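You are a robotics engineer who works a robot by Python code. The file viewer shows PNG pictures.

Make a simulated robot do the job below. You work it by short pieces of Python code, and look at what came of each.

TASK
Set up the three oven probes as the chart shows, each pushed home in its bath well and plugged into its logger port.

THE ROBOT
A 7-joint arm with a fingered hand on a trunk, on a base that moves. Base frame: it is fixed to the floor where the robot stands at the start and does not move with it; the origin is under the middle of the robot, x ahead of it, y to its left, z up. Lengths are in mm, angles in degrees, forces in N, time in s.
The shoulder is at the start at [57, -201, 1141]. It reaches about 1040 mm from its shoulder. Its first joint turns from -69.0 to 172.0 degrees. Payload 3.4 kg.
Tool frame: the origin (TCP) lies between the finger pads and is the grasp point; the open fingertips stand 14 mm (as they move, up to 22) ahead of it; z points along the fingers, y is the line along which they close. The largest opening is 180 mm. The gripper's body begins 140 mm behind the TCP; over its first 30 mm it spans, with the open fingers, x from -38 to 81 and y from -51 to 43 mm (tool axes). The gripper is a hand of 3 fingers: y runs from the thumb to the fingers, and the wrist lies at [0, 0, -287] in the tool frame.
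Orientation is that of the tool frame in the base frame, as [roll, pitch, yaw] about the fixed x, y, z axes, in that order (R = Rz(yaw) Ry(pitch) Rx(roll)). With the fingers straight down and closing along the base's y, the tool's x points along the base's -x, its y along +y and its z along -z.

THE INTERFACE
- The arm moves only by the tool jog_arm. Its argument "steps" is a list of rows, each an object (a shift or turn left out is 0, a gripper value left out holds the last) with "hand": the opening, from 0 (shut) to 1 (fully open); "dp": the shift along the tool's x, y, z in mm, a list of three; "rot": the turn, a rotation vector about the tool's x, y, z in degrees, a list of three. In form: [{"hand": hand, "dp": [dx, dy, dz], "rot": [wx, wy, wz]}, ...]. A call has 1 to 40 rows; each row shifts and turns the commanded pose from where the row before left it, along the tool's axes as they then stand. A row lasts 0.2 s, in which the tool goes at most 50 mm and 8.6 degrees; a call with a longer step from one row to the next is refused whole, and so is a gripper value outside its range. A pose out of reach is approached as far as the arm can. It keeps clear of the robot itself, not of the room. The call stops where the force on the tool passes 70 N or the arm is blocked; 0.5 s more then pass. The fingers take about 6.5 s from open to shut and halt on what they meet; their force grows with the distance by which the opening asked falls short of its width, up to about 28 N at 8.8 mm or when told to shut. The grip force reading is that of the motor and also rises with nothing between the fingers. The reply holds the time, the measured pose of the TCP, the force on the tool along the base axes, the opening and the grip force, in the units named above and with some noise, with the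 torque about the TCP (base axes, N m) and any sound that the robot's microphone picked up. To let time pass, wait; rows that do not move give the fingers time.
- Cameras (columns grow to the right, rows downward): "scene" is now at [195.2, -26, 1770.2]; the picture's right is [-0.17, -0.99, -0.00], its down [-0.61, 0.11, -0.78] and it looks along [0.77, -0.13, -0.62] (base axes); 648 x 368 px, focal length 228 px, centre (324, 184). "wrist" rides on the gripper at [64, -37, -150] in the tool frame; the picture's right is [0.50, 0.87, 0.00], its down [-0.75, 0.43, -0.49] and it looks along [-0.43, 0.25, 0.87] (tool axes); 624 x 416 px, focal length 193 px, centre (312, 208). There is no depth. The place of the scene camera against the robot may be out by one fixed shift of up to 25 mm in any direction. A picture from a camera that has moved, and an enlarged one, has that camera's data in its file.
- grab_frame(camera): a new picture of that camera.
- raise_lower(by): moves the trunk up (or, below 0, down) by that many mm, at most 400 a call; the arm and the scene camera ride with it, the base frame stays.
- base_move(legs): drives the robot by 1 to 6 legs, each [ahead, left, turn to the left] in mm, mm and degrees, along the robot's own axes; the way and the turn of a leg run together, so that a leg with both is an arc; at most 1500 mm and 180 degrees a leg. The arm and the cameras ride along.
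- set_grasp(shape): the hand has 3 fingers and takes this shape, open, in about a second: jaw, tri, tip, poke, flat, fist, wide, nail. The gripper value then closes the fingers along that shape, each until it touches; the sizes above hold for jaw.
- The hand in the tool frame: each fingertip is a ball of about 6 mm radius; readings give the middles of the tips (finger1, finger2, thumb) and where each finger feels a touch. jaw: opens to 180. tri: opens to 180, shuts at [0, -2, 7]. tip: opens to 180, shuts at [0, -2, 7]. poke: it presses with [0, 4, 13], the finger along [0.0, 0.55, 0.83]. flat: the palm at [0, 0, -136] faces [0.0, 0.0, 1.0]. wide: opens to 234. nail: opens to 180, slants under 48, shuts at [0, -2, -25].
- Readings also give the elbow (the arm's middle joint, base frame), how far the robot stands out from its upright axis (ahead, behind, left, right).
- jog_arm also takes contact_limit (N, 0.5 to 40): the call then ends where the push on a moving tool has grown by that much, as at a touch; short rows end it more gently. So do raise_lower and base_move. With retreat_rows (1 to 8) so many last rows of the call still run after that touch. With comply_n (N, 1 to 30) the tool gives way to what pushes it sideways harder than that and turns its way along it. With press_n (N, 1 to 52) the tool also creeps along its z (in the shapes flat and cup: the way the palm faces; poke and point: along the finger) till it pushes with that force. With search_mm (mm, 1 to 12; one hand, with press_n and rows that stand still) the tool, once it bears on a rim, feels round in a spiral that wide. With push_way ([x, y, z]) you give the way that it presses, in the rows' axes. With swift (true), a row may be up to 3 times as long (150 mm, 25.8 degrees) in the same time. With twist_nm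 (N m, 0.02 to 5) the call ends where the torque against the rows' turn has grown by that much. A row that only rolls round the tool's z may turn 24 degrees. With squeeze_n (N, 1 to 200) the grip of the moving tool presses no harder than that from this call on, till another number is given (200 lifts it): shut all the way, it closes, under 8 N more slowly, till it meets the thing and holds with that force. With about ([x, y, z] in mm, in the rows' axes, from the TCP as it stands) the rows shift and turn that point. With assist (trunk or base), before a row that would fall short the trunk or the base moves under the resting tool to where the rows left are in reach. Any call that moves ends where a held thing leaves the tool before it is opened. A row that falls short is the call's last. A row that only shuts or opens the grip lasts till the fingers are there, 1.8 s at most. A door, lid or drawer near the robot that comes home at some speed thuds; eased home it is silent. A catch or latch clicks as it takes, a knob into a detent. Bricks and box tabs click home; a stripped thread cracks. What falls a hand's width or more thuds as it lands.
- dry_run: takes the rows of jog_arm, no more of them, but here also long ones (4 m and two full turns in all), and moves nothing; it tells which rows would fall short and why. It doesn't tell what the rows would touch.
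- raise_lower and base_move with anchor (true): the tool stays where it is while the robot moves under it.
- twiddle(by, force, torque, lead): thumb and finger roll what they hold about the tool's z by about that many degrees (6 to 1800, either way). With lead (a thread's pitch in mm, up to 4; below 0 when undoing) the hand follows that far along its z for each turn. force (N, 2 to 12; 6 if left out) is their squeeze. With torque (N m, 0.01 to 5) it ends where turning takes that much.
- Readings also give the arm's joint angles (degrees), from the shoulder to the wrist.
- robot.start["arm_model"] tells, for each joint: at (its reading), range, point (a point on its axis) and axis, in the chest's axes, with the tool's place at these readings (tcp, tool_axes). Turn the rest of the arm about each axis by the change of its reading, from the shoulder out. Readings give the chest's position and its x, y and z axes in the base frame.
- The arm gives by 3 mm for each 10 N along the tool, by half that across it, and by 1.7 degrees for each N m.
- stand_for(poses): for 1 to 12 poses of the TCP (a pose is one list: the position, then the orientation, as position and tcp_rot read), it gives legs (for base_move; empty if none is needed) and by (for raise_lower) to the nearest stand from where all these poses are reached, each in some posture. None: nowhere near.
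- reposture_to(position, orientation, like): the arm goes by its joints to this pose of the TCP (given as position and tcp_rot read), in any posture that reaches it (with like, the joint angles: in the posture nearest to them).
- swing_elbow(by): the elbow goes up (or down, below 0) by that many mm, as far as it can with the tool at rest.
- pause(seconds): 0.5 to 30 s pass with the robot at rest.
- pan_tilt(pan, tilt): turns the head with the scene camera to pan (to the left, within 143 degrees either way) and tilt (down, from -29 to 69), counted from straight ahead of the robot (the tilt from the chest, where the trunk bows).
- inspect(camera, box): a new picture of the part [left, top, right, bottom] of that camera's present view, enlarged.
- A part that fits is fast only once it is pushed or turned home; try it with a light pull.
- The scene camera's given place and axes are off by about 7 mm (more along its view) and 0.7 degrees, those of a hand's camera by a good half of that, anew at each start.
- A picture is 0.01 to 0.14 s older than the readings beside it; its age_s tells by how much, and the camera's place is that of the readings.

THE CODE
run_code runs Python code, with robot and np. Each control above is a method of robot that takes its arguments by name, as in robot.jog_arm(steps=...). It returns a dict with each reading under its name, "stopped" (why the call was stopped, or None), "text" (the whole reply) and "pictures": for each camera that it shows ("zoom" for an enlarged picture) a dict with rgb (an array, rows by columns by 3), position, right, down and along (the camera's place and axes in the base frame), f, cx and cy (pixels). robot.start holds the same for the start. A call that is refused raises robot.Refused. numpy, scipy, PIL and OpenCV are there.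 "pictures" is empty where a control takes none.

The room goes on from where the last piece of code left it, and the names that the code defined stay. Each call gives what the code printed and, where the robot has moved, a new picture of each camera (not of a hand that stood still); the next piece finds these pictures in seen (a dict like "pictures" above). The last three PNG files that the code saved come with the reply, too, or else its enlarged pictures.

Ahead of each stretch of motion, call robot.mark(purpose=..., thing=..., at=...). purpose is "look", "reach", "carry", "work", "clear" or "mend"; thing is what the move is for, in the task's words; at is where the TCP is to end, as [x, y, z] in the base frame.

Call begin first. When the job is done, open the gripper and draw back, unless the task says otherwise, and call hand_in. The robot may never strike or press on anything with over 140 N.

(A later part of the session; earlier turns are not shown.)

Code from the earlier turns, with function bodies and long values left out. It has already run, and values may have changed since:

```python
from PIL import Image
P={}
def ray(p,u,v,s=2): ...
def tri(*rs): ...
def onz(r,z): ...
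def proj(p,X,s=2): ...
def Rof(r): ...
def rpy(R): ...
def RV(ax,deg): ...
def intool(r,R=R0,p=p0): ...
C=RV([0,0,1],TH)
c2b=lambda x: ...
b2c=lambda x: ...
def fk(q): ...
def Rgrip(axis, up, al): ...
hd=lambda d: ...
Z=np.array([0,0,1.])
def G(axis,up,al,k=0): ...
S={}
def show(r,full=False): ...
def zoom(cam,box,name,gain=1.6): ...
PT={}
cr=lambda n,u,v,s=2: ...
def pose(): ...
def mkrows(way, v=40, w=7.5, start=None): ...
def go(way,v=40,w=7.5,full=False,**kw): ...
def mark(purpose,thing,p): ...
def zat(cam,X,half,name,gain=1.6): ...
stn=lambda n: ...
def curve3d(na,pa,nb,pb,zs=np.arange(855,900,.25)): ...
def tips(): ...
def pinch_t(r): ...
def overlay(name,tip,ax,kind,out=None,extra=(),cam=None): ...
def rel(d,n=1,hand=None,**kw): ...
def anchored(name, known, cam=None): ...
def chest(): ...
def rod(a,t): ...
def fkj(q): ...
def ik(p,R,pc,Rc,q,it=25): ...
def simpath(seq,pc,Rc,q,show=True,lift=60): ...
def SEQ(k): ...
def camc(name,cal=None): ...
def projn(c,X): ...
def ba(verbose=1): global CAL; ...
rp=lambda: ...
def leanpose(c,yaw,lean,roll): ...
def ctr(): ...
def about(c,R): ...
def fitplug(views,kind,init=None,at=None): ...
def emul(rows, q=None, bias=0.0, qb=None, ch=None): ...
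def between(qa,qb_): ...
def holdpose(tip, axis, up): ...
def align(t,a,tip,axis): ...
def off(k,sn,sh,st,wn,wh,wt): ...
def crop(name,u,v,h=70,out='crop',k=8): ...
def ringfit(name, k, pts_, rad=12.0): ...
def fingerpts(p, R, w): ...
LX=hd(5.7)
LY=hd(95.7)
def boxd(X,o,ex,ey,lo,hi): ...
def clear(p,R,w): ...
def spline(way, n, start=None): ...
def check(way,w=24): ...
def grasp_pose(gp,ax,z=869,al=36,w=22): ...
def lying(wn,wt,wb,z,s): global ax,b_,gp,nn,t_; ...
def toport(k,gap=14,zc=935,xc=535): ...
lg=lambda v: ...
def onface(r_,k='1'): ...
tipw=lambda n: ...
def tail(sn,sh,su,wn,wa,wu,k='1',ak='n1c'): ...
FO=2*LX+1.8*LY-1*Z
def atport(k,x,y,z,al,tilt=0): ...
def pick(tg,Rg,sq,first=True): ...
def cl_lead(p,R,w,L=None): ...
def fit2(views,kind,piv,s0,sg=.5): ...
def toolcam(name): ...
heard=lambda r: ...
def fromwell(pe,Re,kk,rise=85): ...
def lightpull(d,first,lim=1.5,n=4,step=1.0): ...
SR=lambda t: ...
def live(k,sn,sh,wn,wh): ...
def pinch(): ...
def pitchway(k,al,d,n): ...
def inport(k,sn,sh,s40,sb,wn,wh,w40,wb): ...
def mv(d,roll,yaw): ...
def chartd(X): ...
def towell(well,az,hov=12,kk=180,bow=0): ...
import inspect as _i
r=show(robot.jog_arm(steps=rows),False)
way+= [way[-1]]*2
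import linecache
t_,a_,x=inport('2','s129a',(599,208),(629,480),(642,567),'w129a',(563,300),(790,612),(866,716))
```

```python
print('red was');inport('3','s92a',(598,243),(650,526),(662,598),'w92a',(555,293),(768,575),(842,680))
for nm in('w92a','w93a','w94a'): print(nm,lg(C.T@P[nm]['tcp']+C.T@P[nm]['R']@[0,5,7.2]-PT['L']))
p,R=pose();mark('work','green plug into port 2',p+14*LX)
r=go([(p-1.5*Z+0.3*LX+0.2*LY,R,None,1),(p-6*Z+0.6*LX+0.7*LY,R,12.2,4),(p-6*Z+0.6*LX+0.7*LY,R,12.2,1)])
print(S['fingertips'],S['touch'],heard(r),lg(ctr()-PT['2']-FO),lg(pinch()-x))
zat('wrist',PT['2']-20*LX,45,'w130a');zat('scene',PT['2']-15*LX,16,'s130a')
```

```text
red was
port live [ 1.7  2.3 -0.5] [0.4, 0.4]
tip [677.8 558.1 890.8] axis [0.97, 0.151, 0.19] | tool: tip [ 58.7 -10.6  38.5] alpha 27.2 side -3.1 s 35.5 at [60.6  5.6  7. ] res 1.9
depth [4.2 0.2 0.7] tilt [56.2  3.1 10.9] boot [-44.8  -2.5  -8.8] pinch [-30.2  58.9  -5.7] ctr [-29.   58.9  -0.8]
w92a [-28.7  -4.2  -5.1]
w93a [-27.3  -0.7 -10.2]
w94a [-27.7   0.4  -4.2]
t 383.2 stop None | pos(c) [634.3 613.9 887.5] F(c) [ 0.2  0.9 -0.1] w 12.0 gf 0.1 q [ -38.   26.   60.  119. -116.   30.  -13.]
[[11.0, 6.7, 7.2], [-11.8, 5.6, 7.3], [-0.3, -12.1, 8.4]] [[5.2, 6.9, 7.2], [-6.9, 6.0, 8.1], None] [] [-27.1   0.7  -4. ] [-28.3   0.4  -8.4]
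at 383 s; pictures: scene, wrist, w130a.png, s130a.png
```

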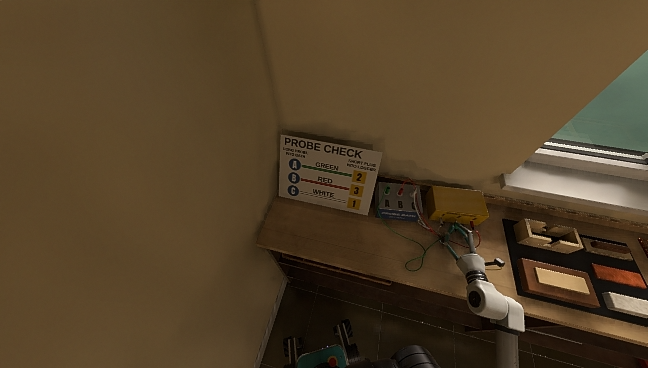

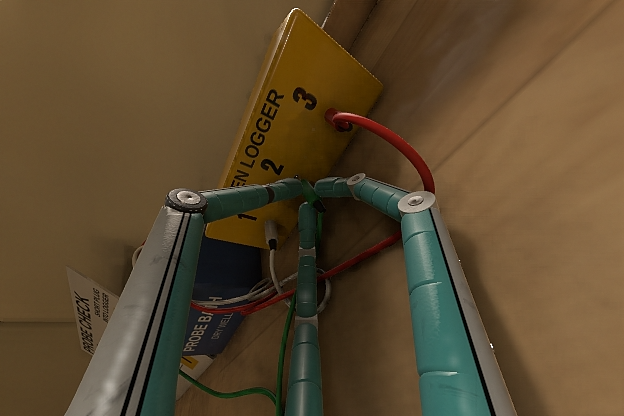

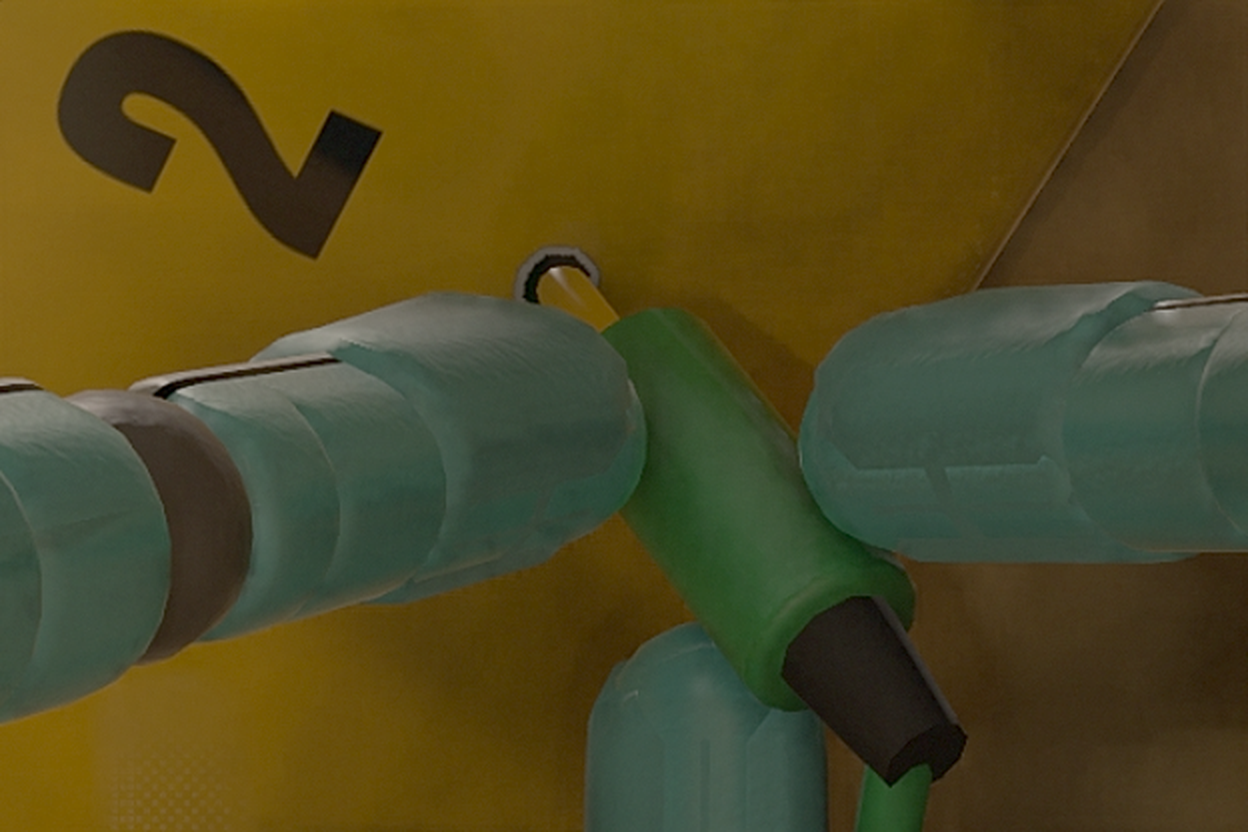

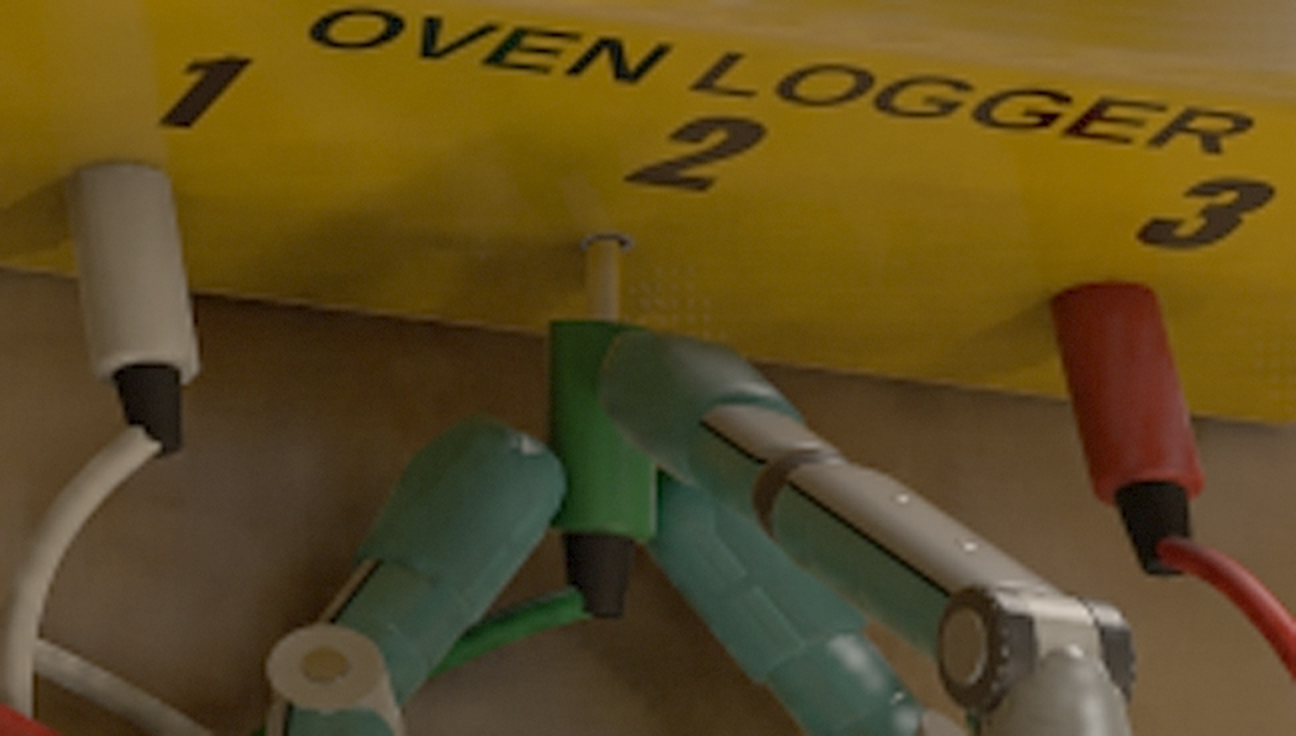

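```python
t_,a_,x=inport('2','s130a',(607,243),(603,530),(602,611),'w130a',(556,286),(832,638),(924,755))
def cut(nm):
    c=camc(nm);p=C.T@P[nm]['tcp'];R=C.T@P[nm]['R'];u,v=proj(c,p+R@[0,3,7]);return Image.open(nm+'.png').crop((int(u-260),int(v-270),int(u+300),int(v+340)))
im=Image.new('RGB',(1680,610))
for i,nm in enumerate(('w130a','w93a','w94a')): im.paste(cut(nm),(560*i,0))
im.save('t.png')
im=Image.new('RGB',(1500,520))
for i,nm in enumerate(('s130a','s93a','s94a')): im.paste(Image.open(nm+'.png').crop((380,180,880,700)),(500*i,0))
im.save('t2.png')
```

```text
port live [ 2.   1.9 -0.7] [0.4, 0.4]
tip [671.3 616.8 891.5] axis [0.932, 0.059, 0.358] | tool: tip [  0.8 -14.1  34.5] alpha 37.2 side 2.0 s 34.5 at [-0.4  6.7  7. ] res 1.2
depth [ 3.1 -0.2  1.6] tilt [53.5 -1.9 20.5] boot [-43.5   1.4 -16.3] pinch [-28.4   0.5  -9.1] ctr [-27.2   0.6  -4.3]
at 383 s; pictures: t.png, t2.png
```

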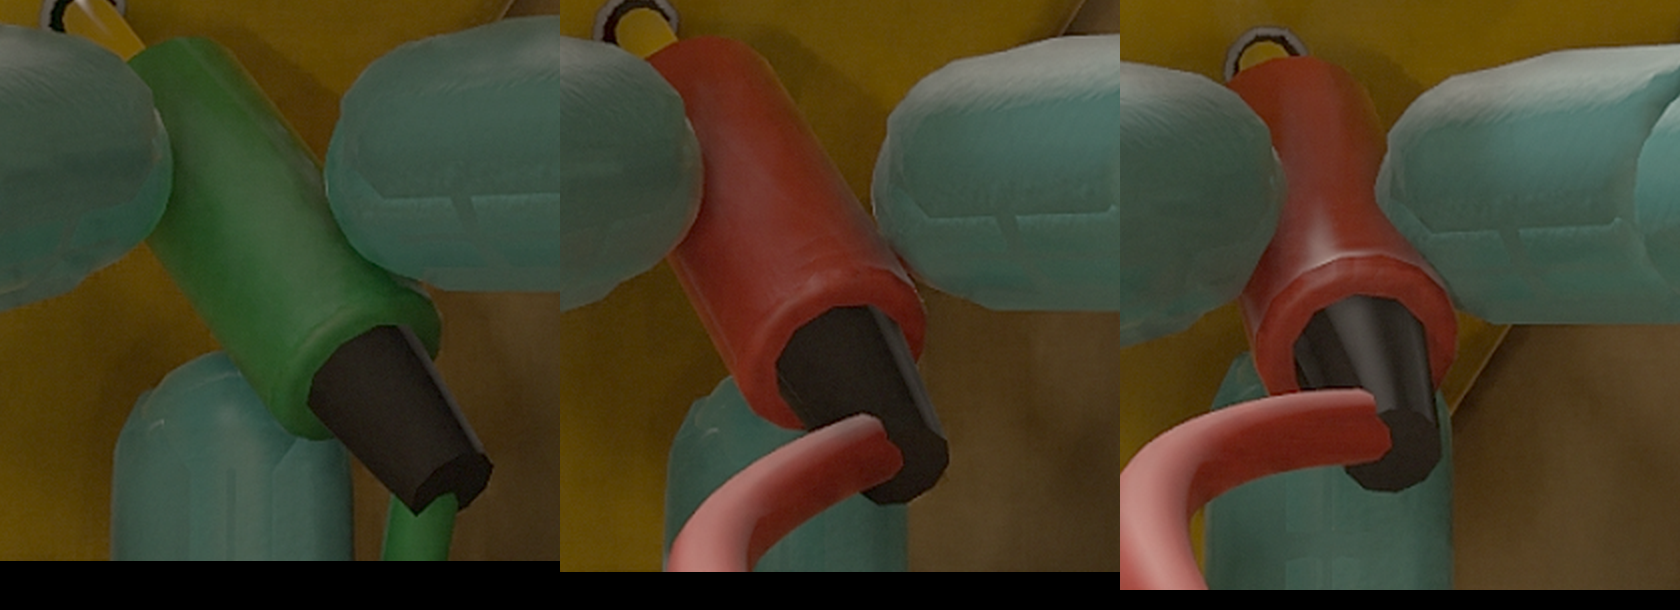

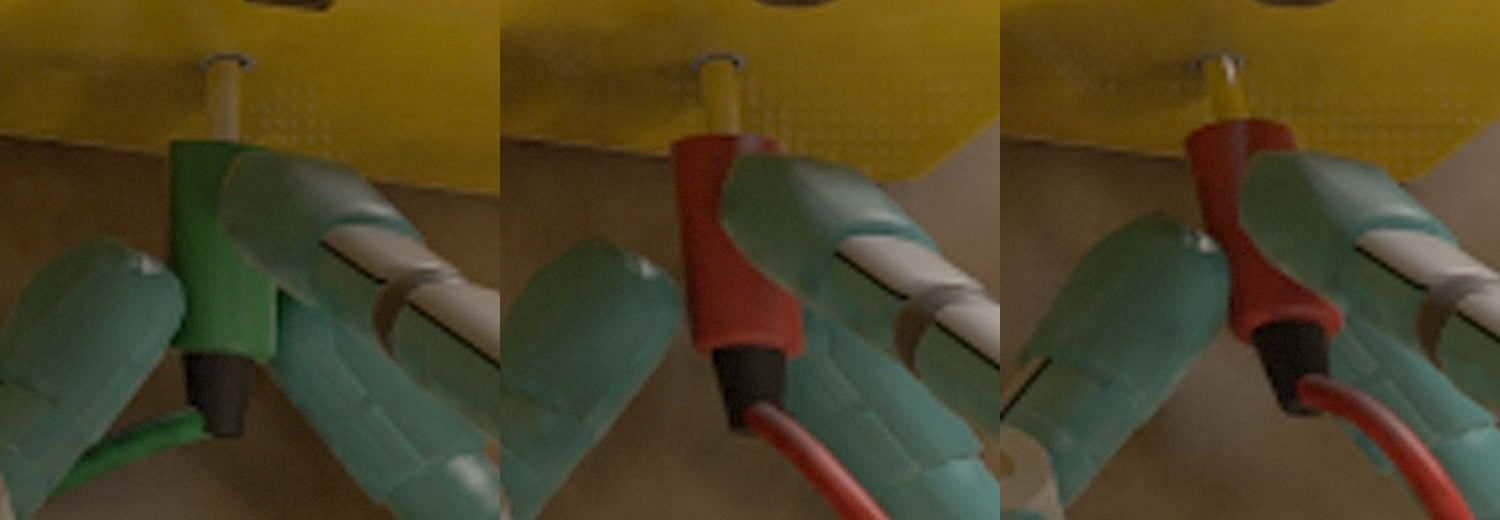

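```python
ks=[k for k in linecache.cache if 'code' in k]
sel=[k for k in ks if int(k[4:])<146 and ("PT['1']" in ''.join(linecache.getlines(k)) or "PT['3']" in ''.join(linecache.getlines(k)))]
print(sel)
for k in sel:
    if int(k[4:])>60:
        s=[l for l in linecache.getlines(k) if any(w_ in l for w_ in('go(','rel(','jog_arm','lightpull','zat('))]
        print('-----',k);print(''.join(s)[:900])
```

```text
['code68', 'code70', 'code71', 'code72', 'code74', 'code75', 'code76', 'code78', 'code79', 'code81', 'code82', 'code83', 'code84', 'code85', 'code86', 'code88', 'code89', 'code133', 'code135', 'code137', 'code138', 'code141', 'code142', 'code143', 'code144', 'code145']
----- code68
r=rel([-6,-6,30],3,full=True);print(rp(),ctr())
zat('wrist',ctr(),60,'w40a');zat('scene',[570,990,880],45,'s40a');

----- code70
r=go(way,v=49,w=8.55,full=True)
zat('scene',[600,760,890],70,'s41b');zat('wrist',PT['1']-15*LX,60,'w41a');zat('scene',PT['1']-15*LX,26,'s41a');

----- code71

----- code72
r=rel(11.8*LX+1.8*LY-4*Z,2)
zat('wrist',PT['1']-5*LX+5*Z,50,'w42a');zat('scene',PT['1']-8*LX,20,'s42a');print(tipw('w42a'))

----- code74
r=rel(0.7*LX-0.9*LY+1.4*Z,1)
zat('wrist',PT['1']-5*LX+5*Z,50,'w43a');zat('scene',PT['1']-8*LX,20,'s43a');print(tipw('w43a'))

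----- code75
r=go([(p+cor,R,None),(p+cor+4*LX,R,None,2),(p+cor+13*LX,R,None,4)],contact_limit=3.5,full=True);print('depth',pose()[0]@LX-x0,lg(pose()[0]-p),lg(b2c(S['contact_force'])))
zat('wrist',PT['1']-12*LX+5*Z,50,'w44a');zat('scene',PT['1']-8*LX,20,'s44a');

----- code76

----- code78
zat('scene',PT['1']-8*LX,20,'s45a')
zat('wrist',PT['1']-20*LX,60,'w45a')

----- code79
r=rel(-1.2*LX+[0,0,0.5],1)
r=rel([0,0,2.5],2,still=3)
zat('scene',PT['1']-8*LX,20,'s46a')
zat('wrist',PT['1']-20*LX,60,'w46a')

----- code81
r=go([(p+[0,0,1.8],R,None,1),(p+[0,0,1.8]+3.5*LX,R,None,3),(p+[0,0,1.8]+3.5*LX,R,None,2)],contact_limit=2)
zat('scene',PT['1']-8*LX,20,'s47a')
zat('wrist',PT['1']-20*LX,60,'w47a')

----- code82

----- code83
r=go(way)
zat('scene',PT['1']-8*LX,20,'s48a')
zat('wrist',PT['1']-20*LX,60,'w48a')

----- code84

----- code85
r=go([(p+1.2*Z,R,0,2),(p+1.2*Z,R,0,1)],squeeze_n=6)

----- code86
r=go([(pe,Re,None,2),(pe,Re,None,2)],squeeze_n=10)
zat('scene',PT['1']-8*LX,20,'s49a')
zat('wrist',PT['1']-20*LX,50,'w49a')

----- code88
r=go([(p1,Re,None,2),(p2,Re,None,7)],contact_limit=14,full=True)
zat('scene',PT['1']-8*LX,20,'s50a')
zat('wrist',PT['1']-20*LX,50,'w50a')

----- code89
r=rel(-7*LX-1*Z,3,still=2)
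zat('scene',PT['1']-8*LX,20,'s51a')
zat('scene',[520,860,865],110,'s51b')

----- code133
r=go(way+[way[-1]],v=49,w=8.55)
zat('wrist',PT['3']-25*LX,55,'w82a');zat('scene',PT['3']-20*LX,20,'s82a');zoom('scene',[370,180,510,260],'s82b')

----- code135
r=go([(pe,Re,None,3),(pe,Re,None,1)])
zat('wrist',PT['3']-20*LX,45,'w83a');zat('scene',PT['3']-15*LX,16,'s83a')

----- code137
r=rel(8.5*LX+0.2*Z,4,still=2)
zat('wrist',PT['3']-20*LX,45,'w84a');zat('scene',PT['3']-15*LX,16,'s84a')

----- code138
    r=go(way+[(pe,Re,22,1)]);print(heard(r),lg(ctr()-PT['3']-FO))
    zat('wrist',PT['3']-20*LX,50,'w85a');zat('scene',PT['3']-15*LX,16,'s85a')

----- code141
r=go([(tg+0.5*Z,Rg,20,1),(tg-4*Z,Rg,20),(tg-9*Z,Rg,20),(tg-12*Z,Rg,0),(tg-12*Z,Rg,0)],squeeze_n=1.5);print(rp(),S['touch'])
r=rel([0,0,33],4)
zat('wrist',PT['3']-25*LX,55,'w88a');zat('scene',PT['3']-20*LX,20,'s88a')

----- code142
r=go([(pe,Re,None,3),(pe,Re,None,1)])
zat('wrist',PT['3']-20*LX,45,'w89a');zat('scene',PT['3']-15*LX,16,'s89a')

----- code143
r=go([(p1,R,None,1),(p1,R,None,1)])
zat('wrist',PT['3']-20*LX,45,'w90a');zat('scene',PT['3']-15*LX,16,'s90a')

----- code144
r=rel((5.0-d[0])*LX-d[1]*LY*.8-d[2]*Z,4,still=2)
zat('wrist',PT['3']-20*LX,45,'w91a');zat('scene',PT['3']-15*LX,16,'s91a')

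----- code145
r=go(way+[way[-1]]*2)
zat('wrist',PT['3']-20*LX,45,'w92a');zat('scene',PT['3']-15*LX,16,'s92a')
at 383 s; pictures: none, as the robot has not moved
```

```python
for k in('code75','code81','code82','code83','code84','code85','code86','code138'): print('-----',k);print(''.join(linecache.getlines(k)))
im=Image.new('RGB',(1872,832))
for i,nm in enumerate(('w44a','w45a','w47a','w48a','w49a','w84a')): im.paste(Image.open(nm+'.png').resize((624,416)),(624*(i%3),416*(i//3)))
im.save('t.png')
cs,cw,x3=live('3','s93a',(598,243),'w93a',tuple(proj(camc('w93a'),PT['3']+FO)))
print(lg(x3-PT['3']))
Image.open('w93a.png').save('t2.png')
```

```text
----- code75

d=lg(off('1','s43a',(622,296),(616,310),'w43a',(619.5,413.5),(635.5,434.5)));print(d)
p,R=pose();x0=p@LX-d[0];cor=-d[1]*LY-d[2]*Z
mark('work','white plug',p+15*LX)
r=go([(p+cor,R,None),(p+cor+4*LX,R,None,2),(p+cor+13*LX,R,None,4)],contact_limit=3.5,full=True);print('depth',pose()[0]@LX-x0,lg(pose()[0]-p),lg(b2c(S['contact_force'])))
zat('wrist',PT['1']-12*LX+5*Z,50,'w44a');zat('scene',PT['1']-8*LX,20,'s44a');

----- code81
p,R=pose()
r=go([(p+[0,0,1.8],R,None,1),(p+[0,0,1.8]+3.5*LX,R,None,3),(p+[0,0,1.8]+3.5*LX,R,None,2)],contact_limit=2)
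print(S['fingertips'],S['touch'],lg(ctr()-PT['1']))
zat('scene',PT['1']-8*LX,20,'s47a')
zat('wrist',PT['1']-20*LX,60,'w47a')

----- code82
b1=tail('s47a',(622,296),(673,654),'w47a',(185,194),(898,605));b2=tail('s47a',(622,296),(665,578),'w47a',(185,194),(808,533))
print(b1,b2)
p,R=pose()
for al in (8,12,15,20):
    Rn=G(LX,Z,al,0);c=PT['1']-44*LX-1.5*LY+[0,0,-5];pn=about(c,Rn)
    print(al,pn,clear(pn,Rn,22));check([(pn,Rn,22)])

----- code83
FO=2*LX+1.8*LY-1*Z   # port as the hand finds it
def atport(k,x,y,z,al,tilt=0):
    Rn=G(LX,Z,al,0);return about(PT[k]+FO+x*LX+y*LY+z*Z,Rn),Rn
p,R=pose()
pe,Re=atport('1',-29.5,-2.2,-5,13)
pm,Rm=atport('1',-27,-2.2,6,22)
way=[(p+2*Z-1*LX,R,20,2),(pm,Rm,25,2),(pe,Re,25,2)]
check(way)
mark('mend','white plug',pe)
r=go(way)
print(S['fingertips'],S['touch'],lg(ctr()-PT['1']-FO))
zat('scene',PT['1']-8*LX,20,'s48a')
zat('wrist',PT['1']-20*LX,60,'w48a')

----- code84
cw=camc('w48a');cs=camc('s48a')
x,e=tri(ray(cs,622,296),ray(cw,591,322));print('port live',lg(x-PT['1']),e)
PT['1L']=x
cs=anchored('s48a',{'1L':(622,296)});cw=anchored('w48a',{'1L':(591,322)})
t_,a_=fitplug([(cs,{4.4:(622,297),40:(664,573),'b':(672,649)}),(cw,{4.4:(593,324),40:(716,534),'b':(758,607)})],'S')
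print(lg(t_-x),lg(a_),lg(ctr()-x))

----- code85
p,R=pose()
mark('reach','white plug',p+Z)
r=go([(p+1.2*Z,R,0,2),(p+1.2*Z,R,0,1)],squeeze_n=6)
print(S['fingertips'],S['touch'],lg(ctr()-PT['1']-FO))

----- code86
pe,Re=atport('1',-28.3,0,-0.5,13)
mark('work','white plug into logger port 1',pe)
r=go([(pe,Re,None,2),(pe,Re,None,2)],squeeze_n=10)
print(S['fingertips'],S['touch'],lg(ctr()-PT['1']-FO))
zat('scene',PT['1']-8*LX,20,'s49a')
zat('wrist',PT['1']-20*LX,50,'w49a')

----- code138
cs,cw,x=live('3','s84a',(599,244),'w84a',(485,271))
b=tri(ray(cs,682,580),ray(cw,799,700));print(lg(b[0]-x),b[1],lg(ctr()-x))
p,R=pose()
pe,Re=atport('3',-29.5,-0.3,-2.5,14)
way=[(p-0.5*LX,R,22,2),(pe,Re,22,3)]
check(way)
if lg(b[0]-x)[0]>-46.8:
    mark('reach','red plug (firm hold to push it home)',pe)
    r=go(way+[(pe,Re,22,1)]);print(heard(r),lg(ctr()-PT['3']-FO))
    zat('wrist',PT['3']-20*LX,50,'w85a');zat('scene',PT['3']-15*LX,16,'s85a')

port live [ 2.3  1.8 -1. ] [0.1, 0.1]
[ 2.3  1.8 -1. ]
at 383 s; pictures: t.png, t2.png
```

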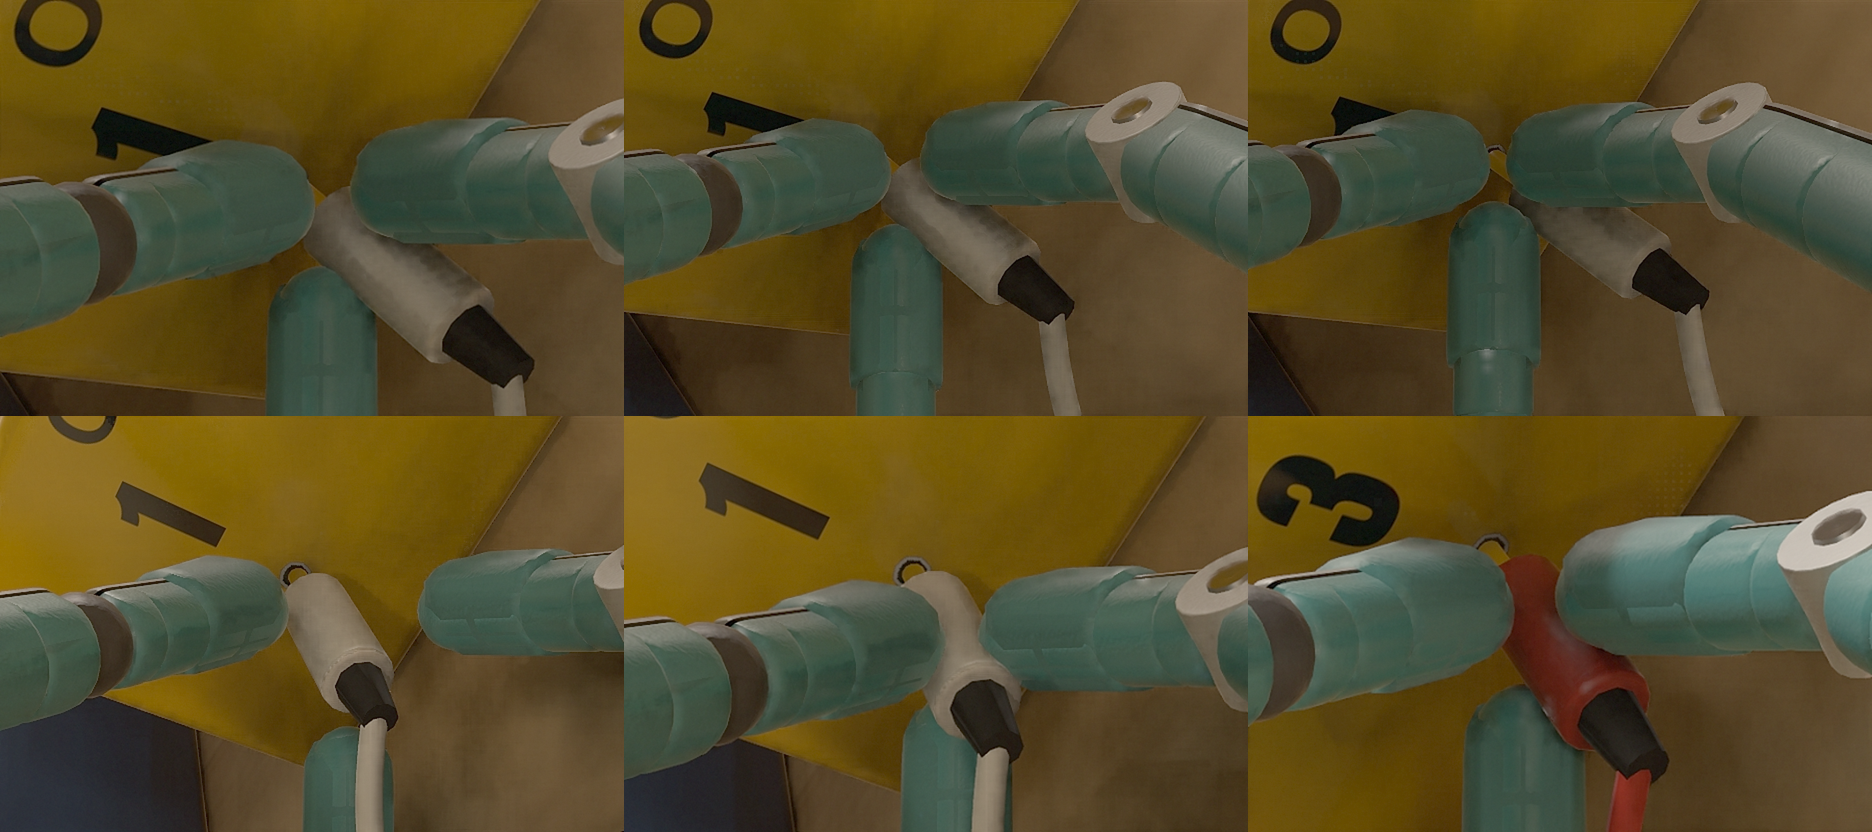

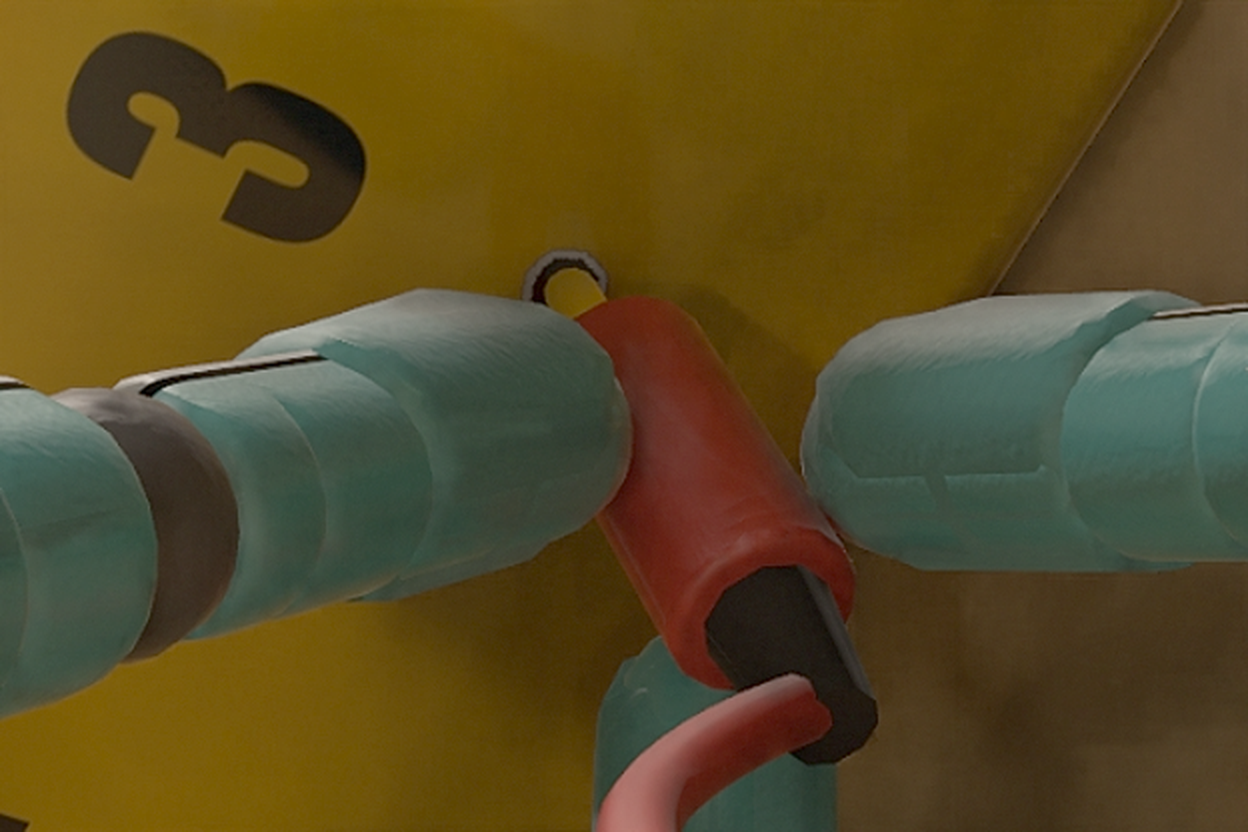

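```python
x=PT['2']+FO;p,R=pose();mark('mend','green plug into port 2',p+6*Z)
r=go([(p+0.6*Z,R,0,2),(p+0.6*Z,R,0,1),(p+3.5*Z+0.2*LX,R,0,1),(p+6.5*Z+1.0*LX-0.4*LY,R,0,2),(p+6.5*Z+1.0*LX-0.4*LY,R,0,2)],squeeze_n=1.5)
print(S['fingertips'],S['touch'],heard(r),lg(pinch()-x),lg(b2c(r.get('mean force',r['contact_force']))))
zat('wrist',PT['2']-20*LX,45,'w131a');zat('scene',PT['2']-15*LX,16,'s131a')
```

```text
t 385.4 stop None | pos(c) [635.2 613.6 891.7] F(c) [-1.6  0.2 -0.5] w 4.4 gf 1.1 q [ -38.   26.   61.  120. -116.   31.  -12.]
[[11.1, 6.1, 6.2], [-11.1, 5.8, 7.1], [0.3, -5.2, 7.5]] [[5.9, 7.0, 8.7], [-5.8, 5.7, 8.2], [0.4, 0.1, 9.4]] [] [-27.5   0.3  -4.7] [-1.1  0.2 -0.2]
at 386 s; pictures: scene, wrist, w131a.png, s131a.png
```

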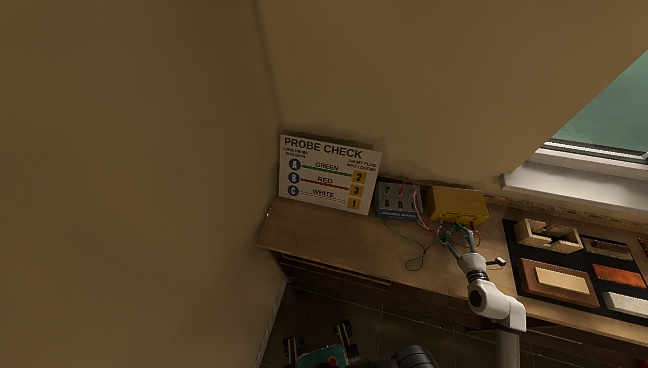

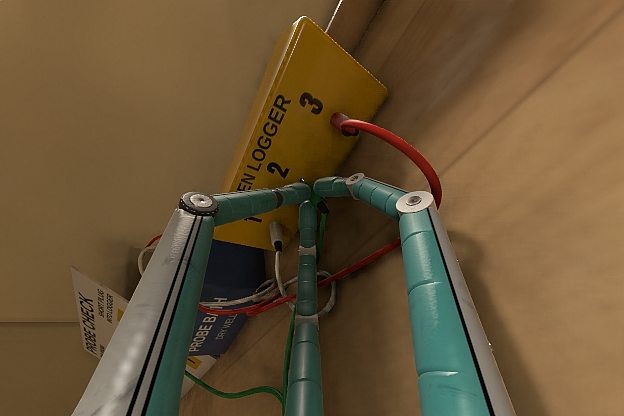

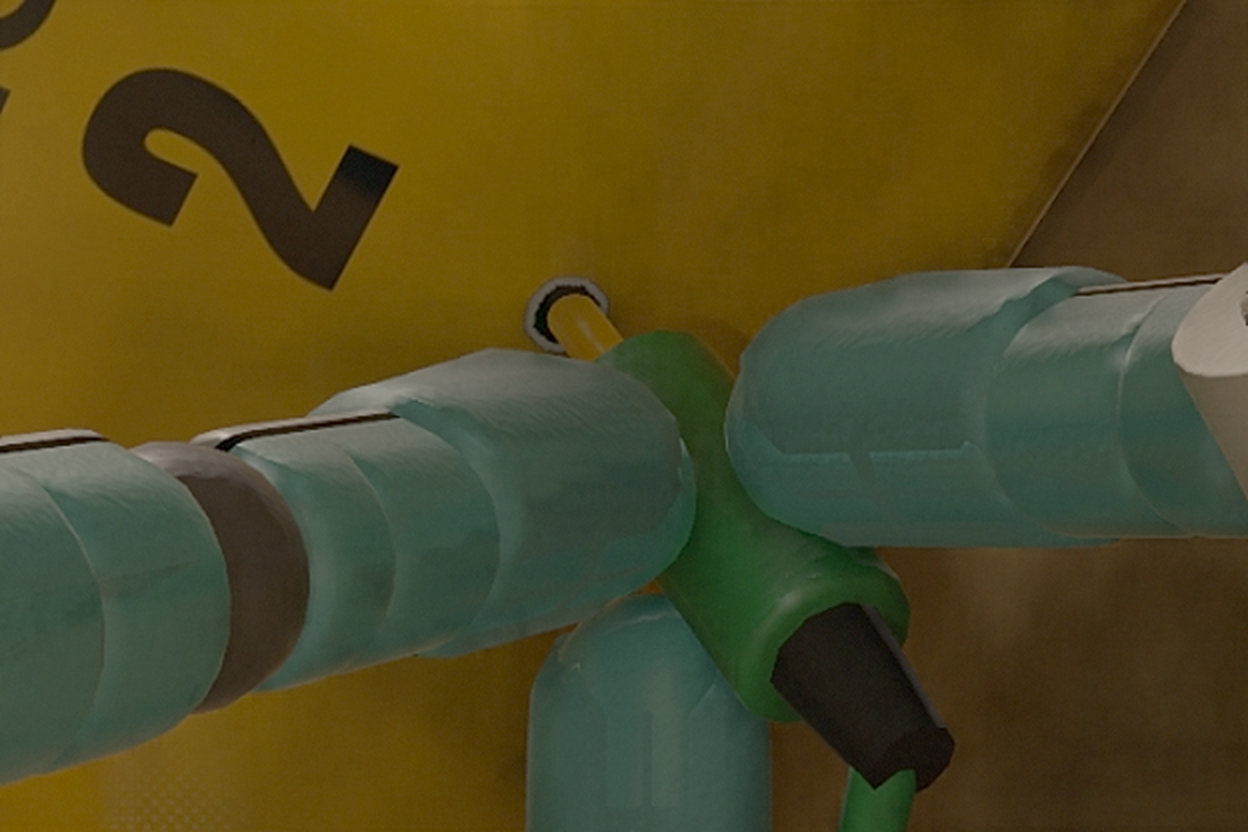

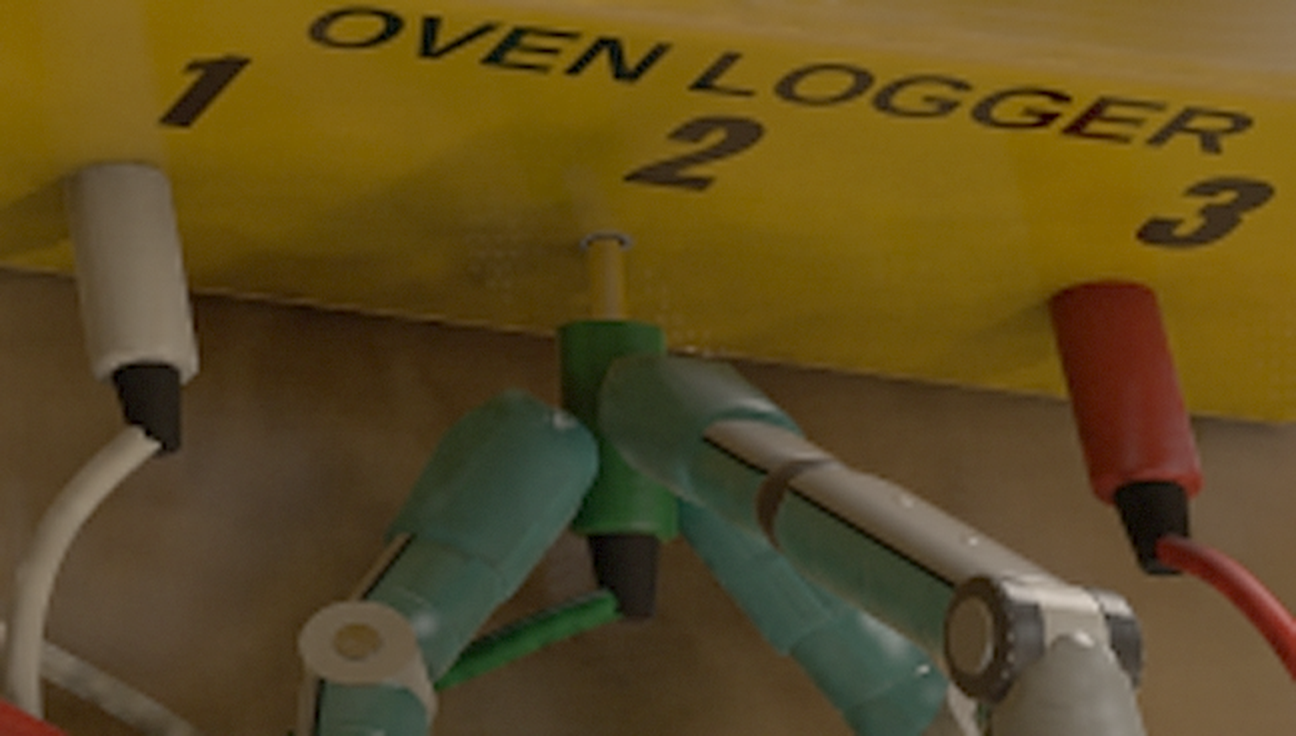

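```python
t_,a_,x=inport('2','s131a',(606,242),(625,528),(637,612),'w131a',(567,315),(822,645),(912,762))
print('earlier');inport('2','s127a',(608,243),(660,505),(680,591),'w127a',(488,291),(790,672),(885,800));
```

```text
port live [ 1.8  2.4 -1.8] [1.5, 1.5]
tip [670.6 617.3 890.3] axis [0.955, 0.094, 0.28] | tool: tip [-0.2 -8.6 34.5] alpha 32.5 side 0.1 s 32.6 at [-0.2  8.9  7. ] res 2.4
depth [ 2.8 -0.2  1.5] tilt [55.  -0.1 16. ] boot [-45.2  -0.1 -12.5] pinch [-27.3  -0.4  -3.9] ctr [-26.1  -0.4   1. ]
earlier
port live [1.2 2.3 0.4] [0.5, 0.5]
tip [671.1 617.5 891.2] axis [0.992, 0.117, 0.039] | tool: tip [-0.3 -9.6 34.8] alpha 18.5 side -1.0 s 29.4 at [ 0.2 -0.3  7. ] res 1.7
depth [3.8 0.  0.3] tilt [57.2  1.   2.2] boot [-46.1  -0.9  -1.7] pinch [-26.8  -0.3  -6.1] ctr [-25.6  -0.3  -1.2]
at 386 s; pictures: none, as the robot has not moved
```

```python
x=PT['2']+FO;p,R=pose()
r=go([(p+3*Z-0.2*LX,R,None,2),(p+6.5*Z+0.6*LX,R,None,2),(p+6.5*Z+0.6*LX,R,None,2)])
print(S['fingertips'],S['touch'],heard(r),lg(pinch()-x),lg(b2c(r.get('mean force',r['contact_force']))))
zat('wrist',PT['2']-20*LX,45,'w132a');zat('scene',PT['2']-15*LX,16,'s132a')
```

```text
t 386.8 stop stopped in row 6: the held thing left the tool; the commanded pose is now the measured one | pos(c) [635.4 613.1 898.8] F(c) [-1.6 -0.2  0. ] w 3.6 gf 1.3 q [ -38.   26.   62.  120. -116.   32.  -11.]
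[[11.1, 6.1, 6.2], [-9.6, 5.1, 7.5], [0.0, -4.0, 7.9]] [[5.5, 7.0, 8.4], [-5.3, 5.9, 8.4], None] [] [-27.4  -0.2   2.4] [-1.4 -0.1 -0.1]
at 387 s; pictures: scene, wrist, w132a.png, s132a.png
```

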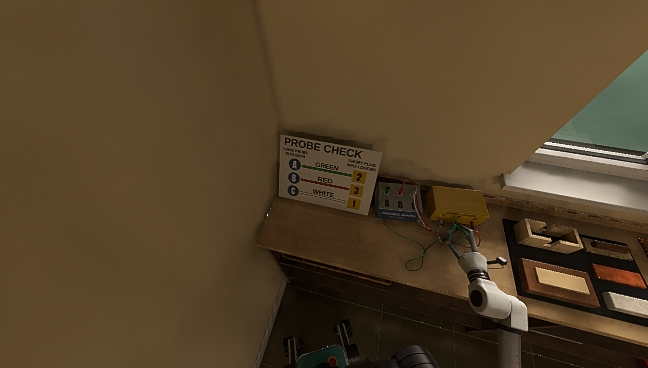

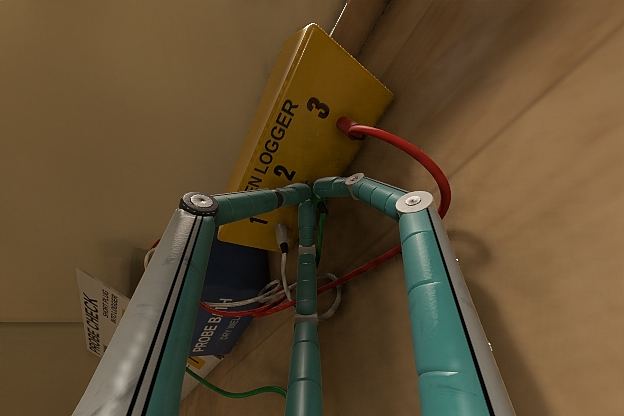

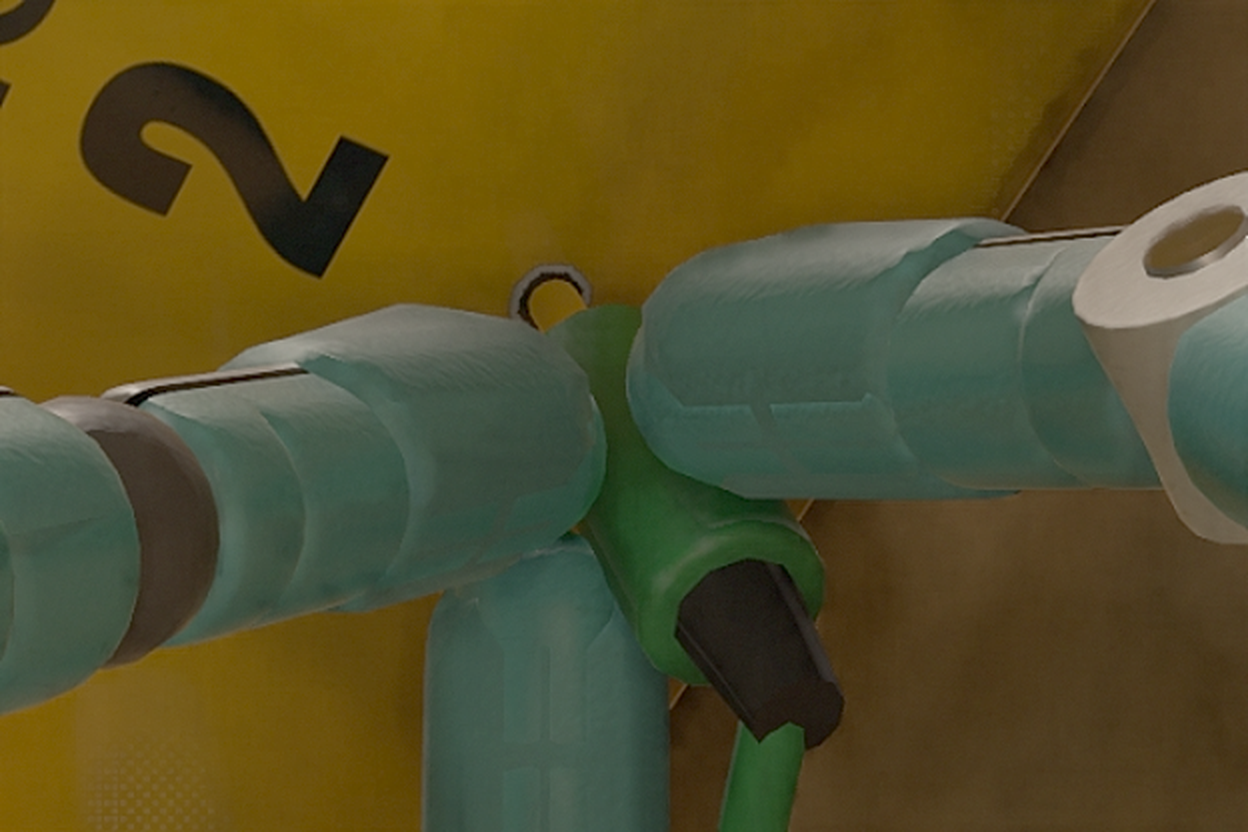

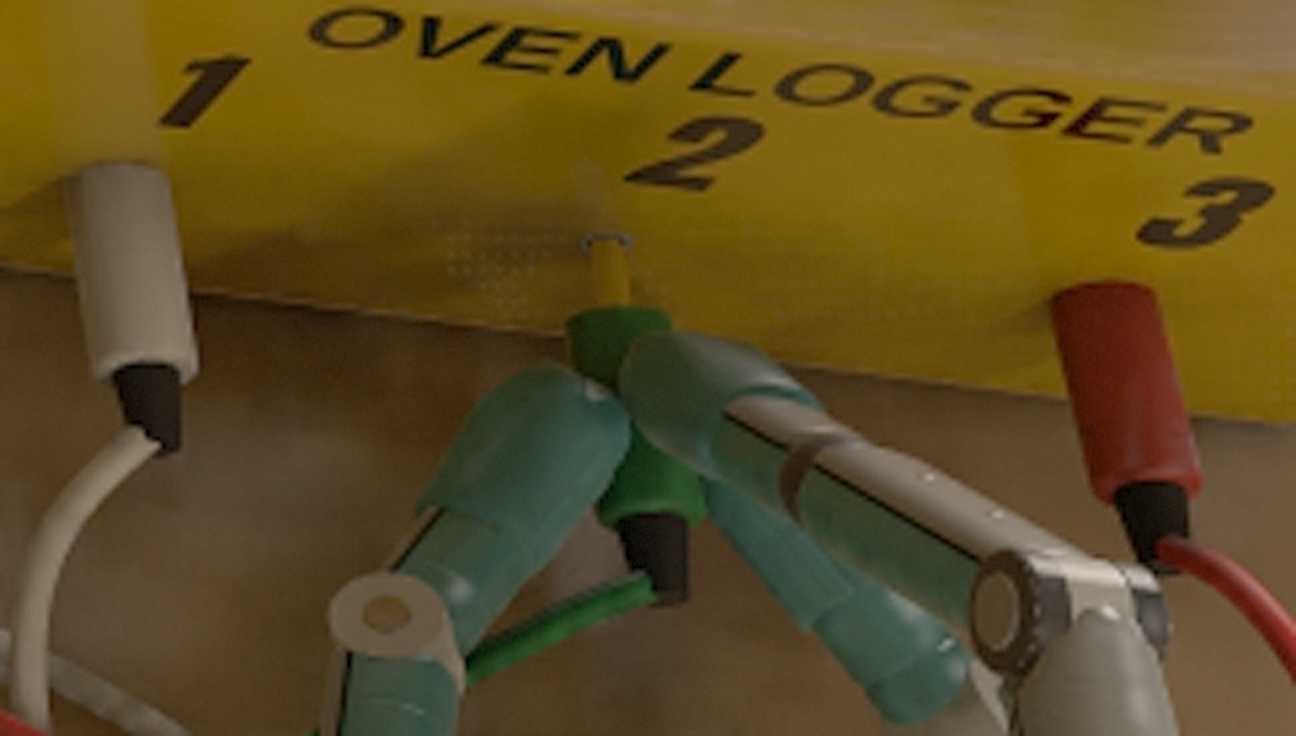

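```python
t_,a_,x=inport('2','s132a',(606,242),(652,512),(670,596),'w132a',(551,302),(733,607),(796,714))
zat('wrist',PT['2']-20*LX,45,'w133a');zat('scene',PT['2']-15*LX,16,'s133a')
im=Image.new('RGB',(1800,900))
for i,nm in enumerate(('s127a','s133a','s91a','s84a')): im.paste(Image.open(nm+'.png').crop((520,200,745,650)).resize((450,900),Image.LANCZOS),(450*i,0))
im.save('t2.png')
```

```text
port live [ 1.8  2.3 -1.3] [1.1, 1.1]
tip [671.3 617.4 889.9] axis [0.99, 0.107, 0.089] | tool: tip [-0.7 -1.6 37.2] alpha 21.3 side -0.4 s 32.4 at [-0.4 10.2  7. ] res 1.6
depth [ 3.4 -0.1  0.6] tilt [57.1  0.5  5.1] boot [-46.4  -0.5  -3.9] pinch [-27.2  -0.7   2.7] ctr [-26.   -0.7   7.5]
at 387 s; pictures: w133a.png, s133a.png, t2.png
```

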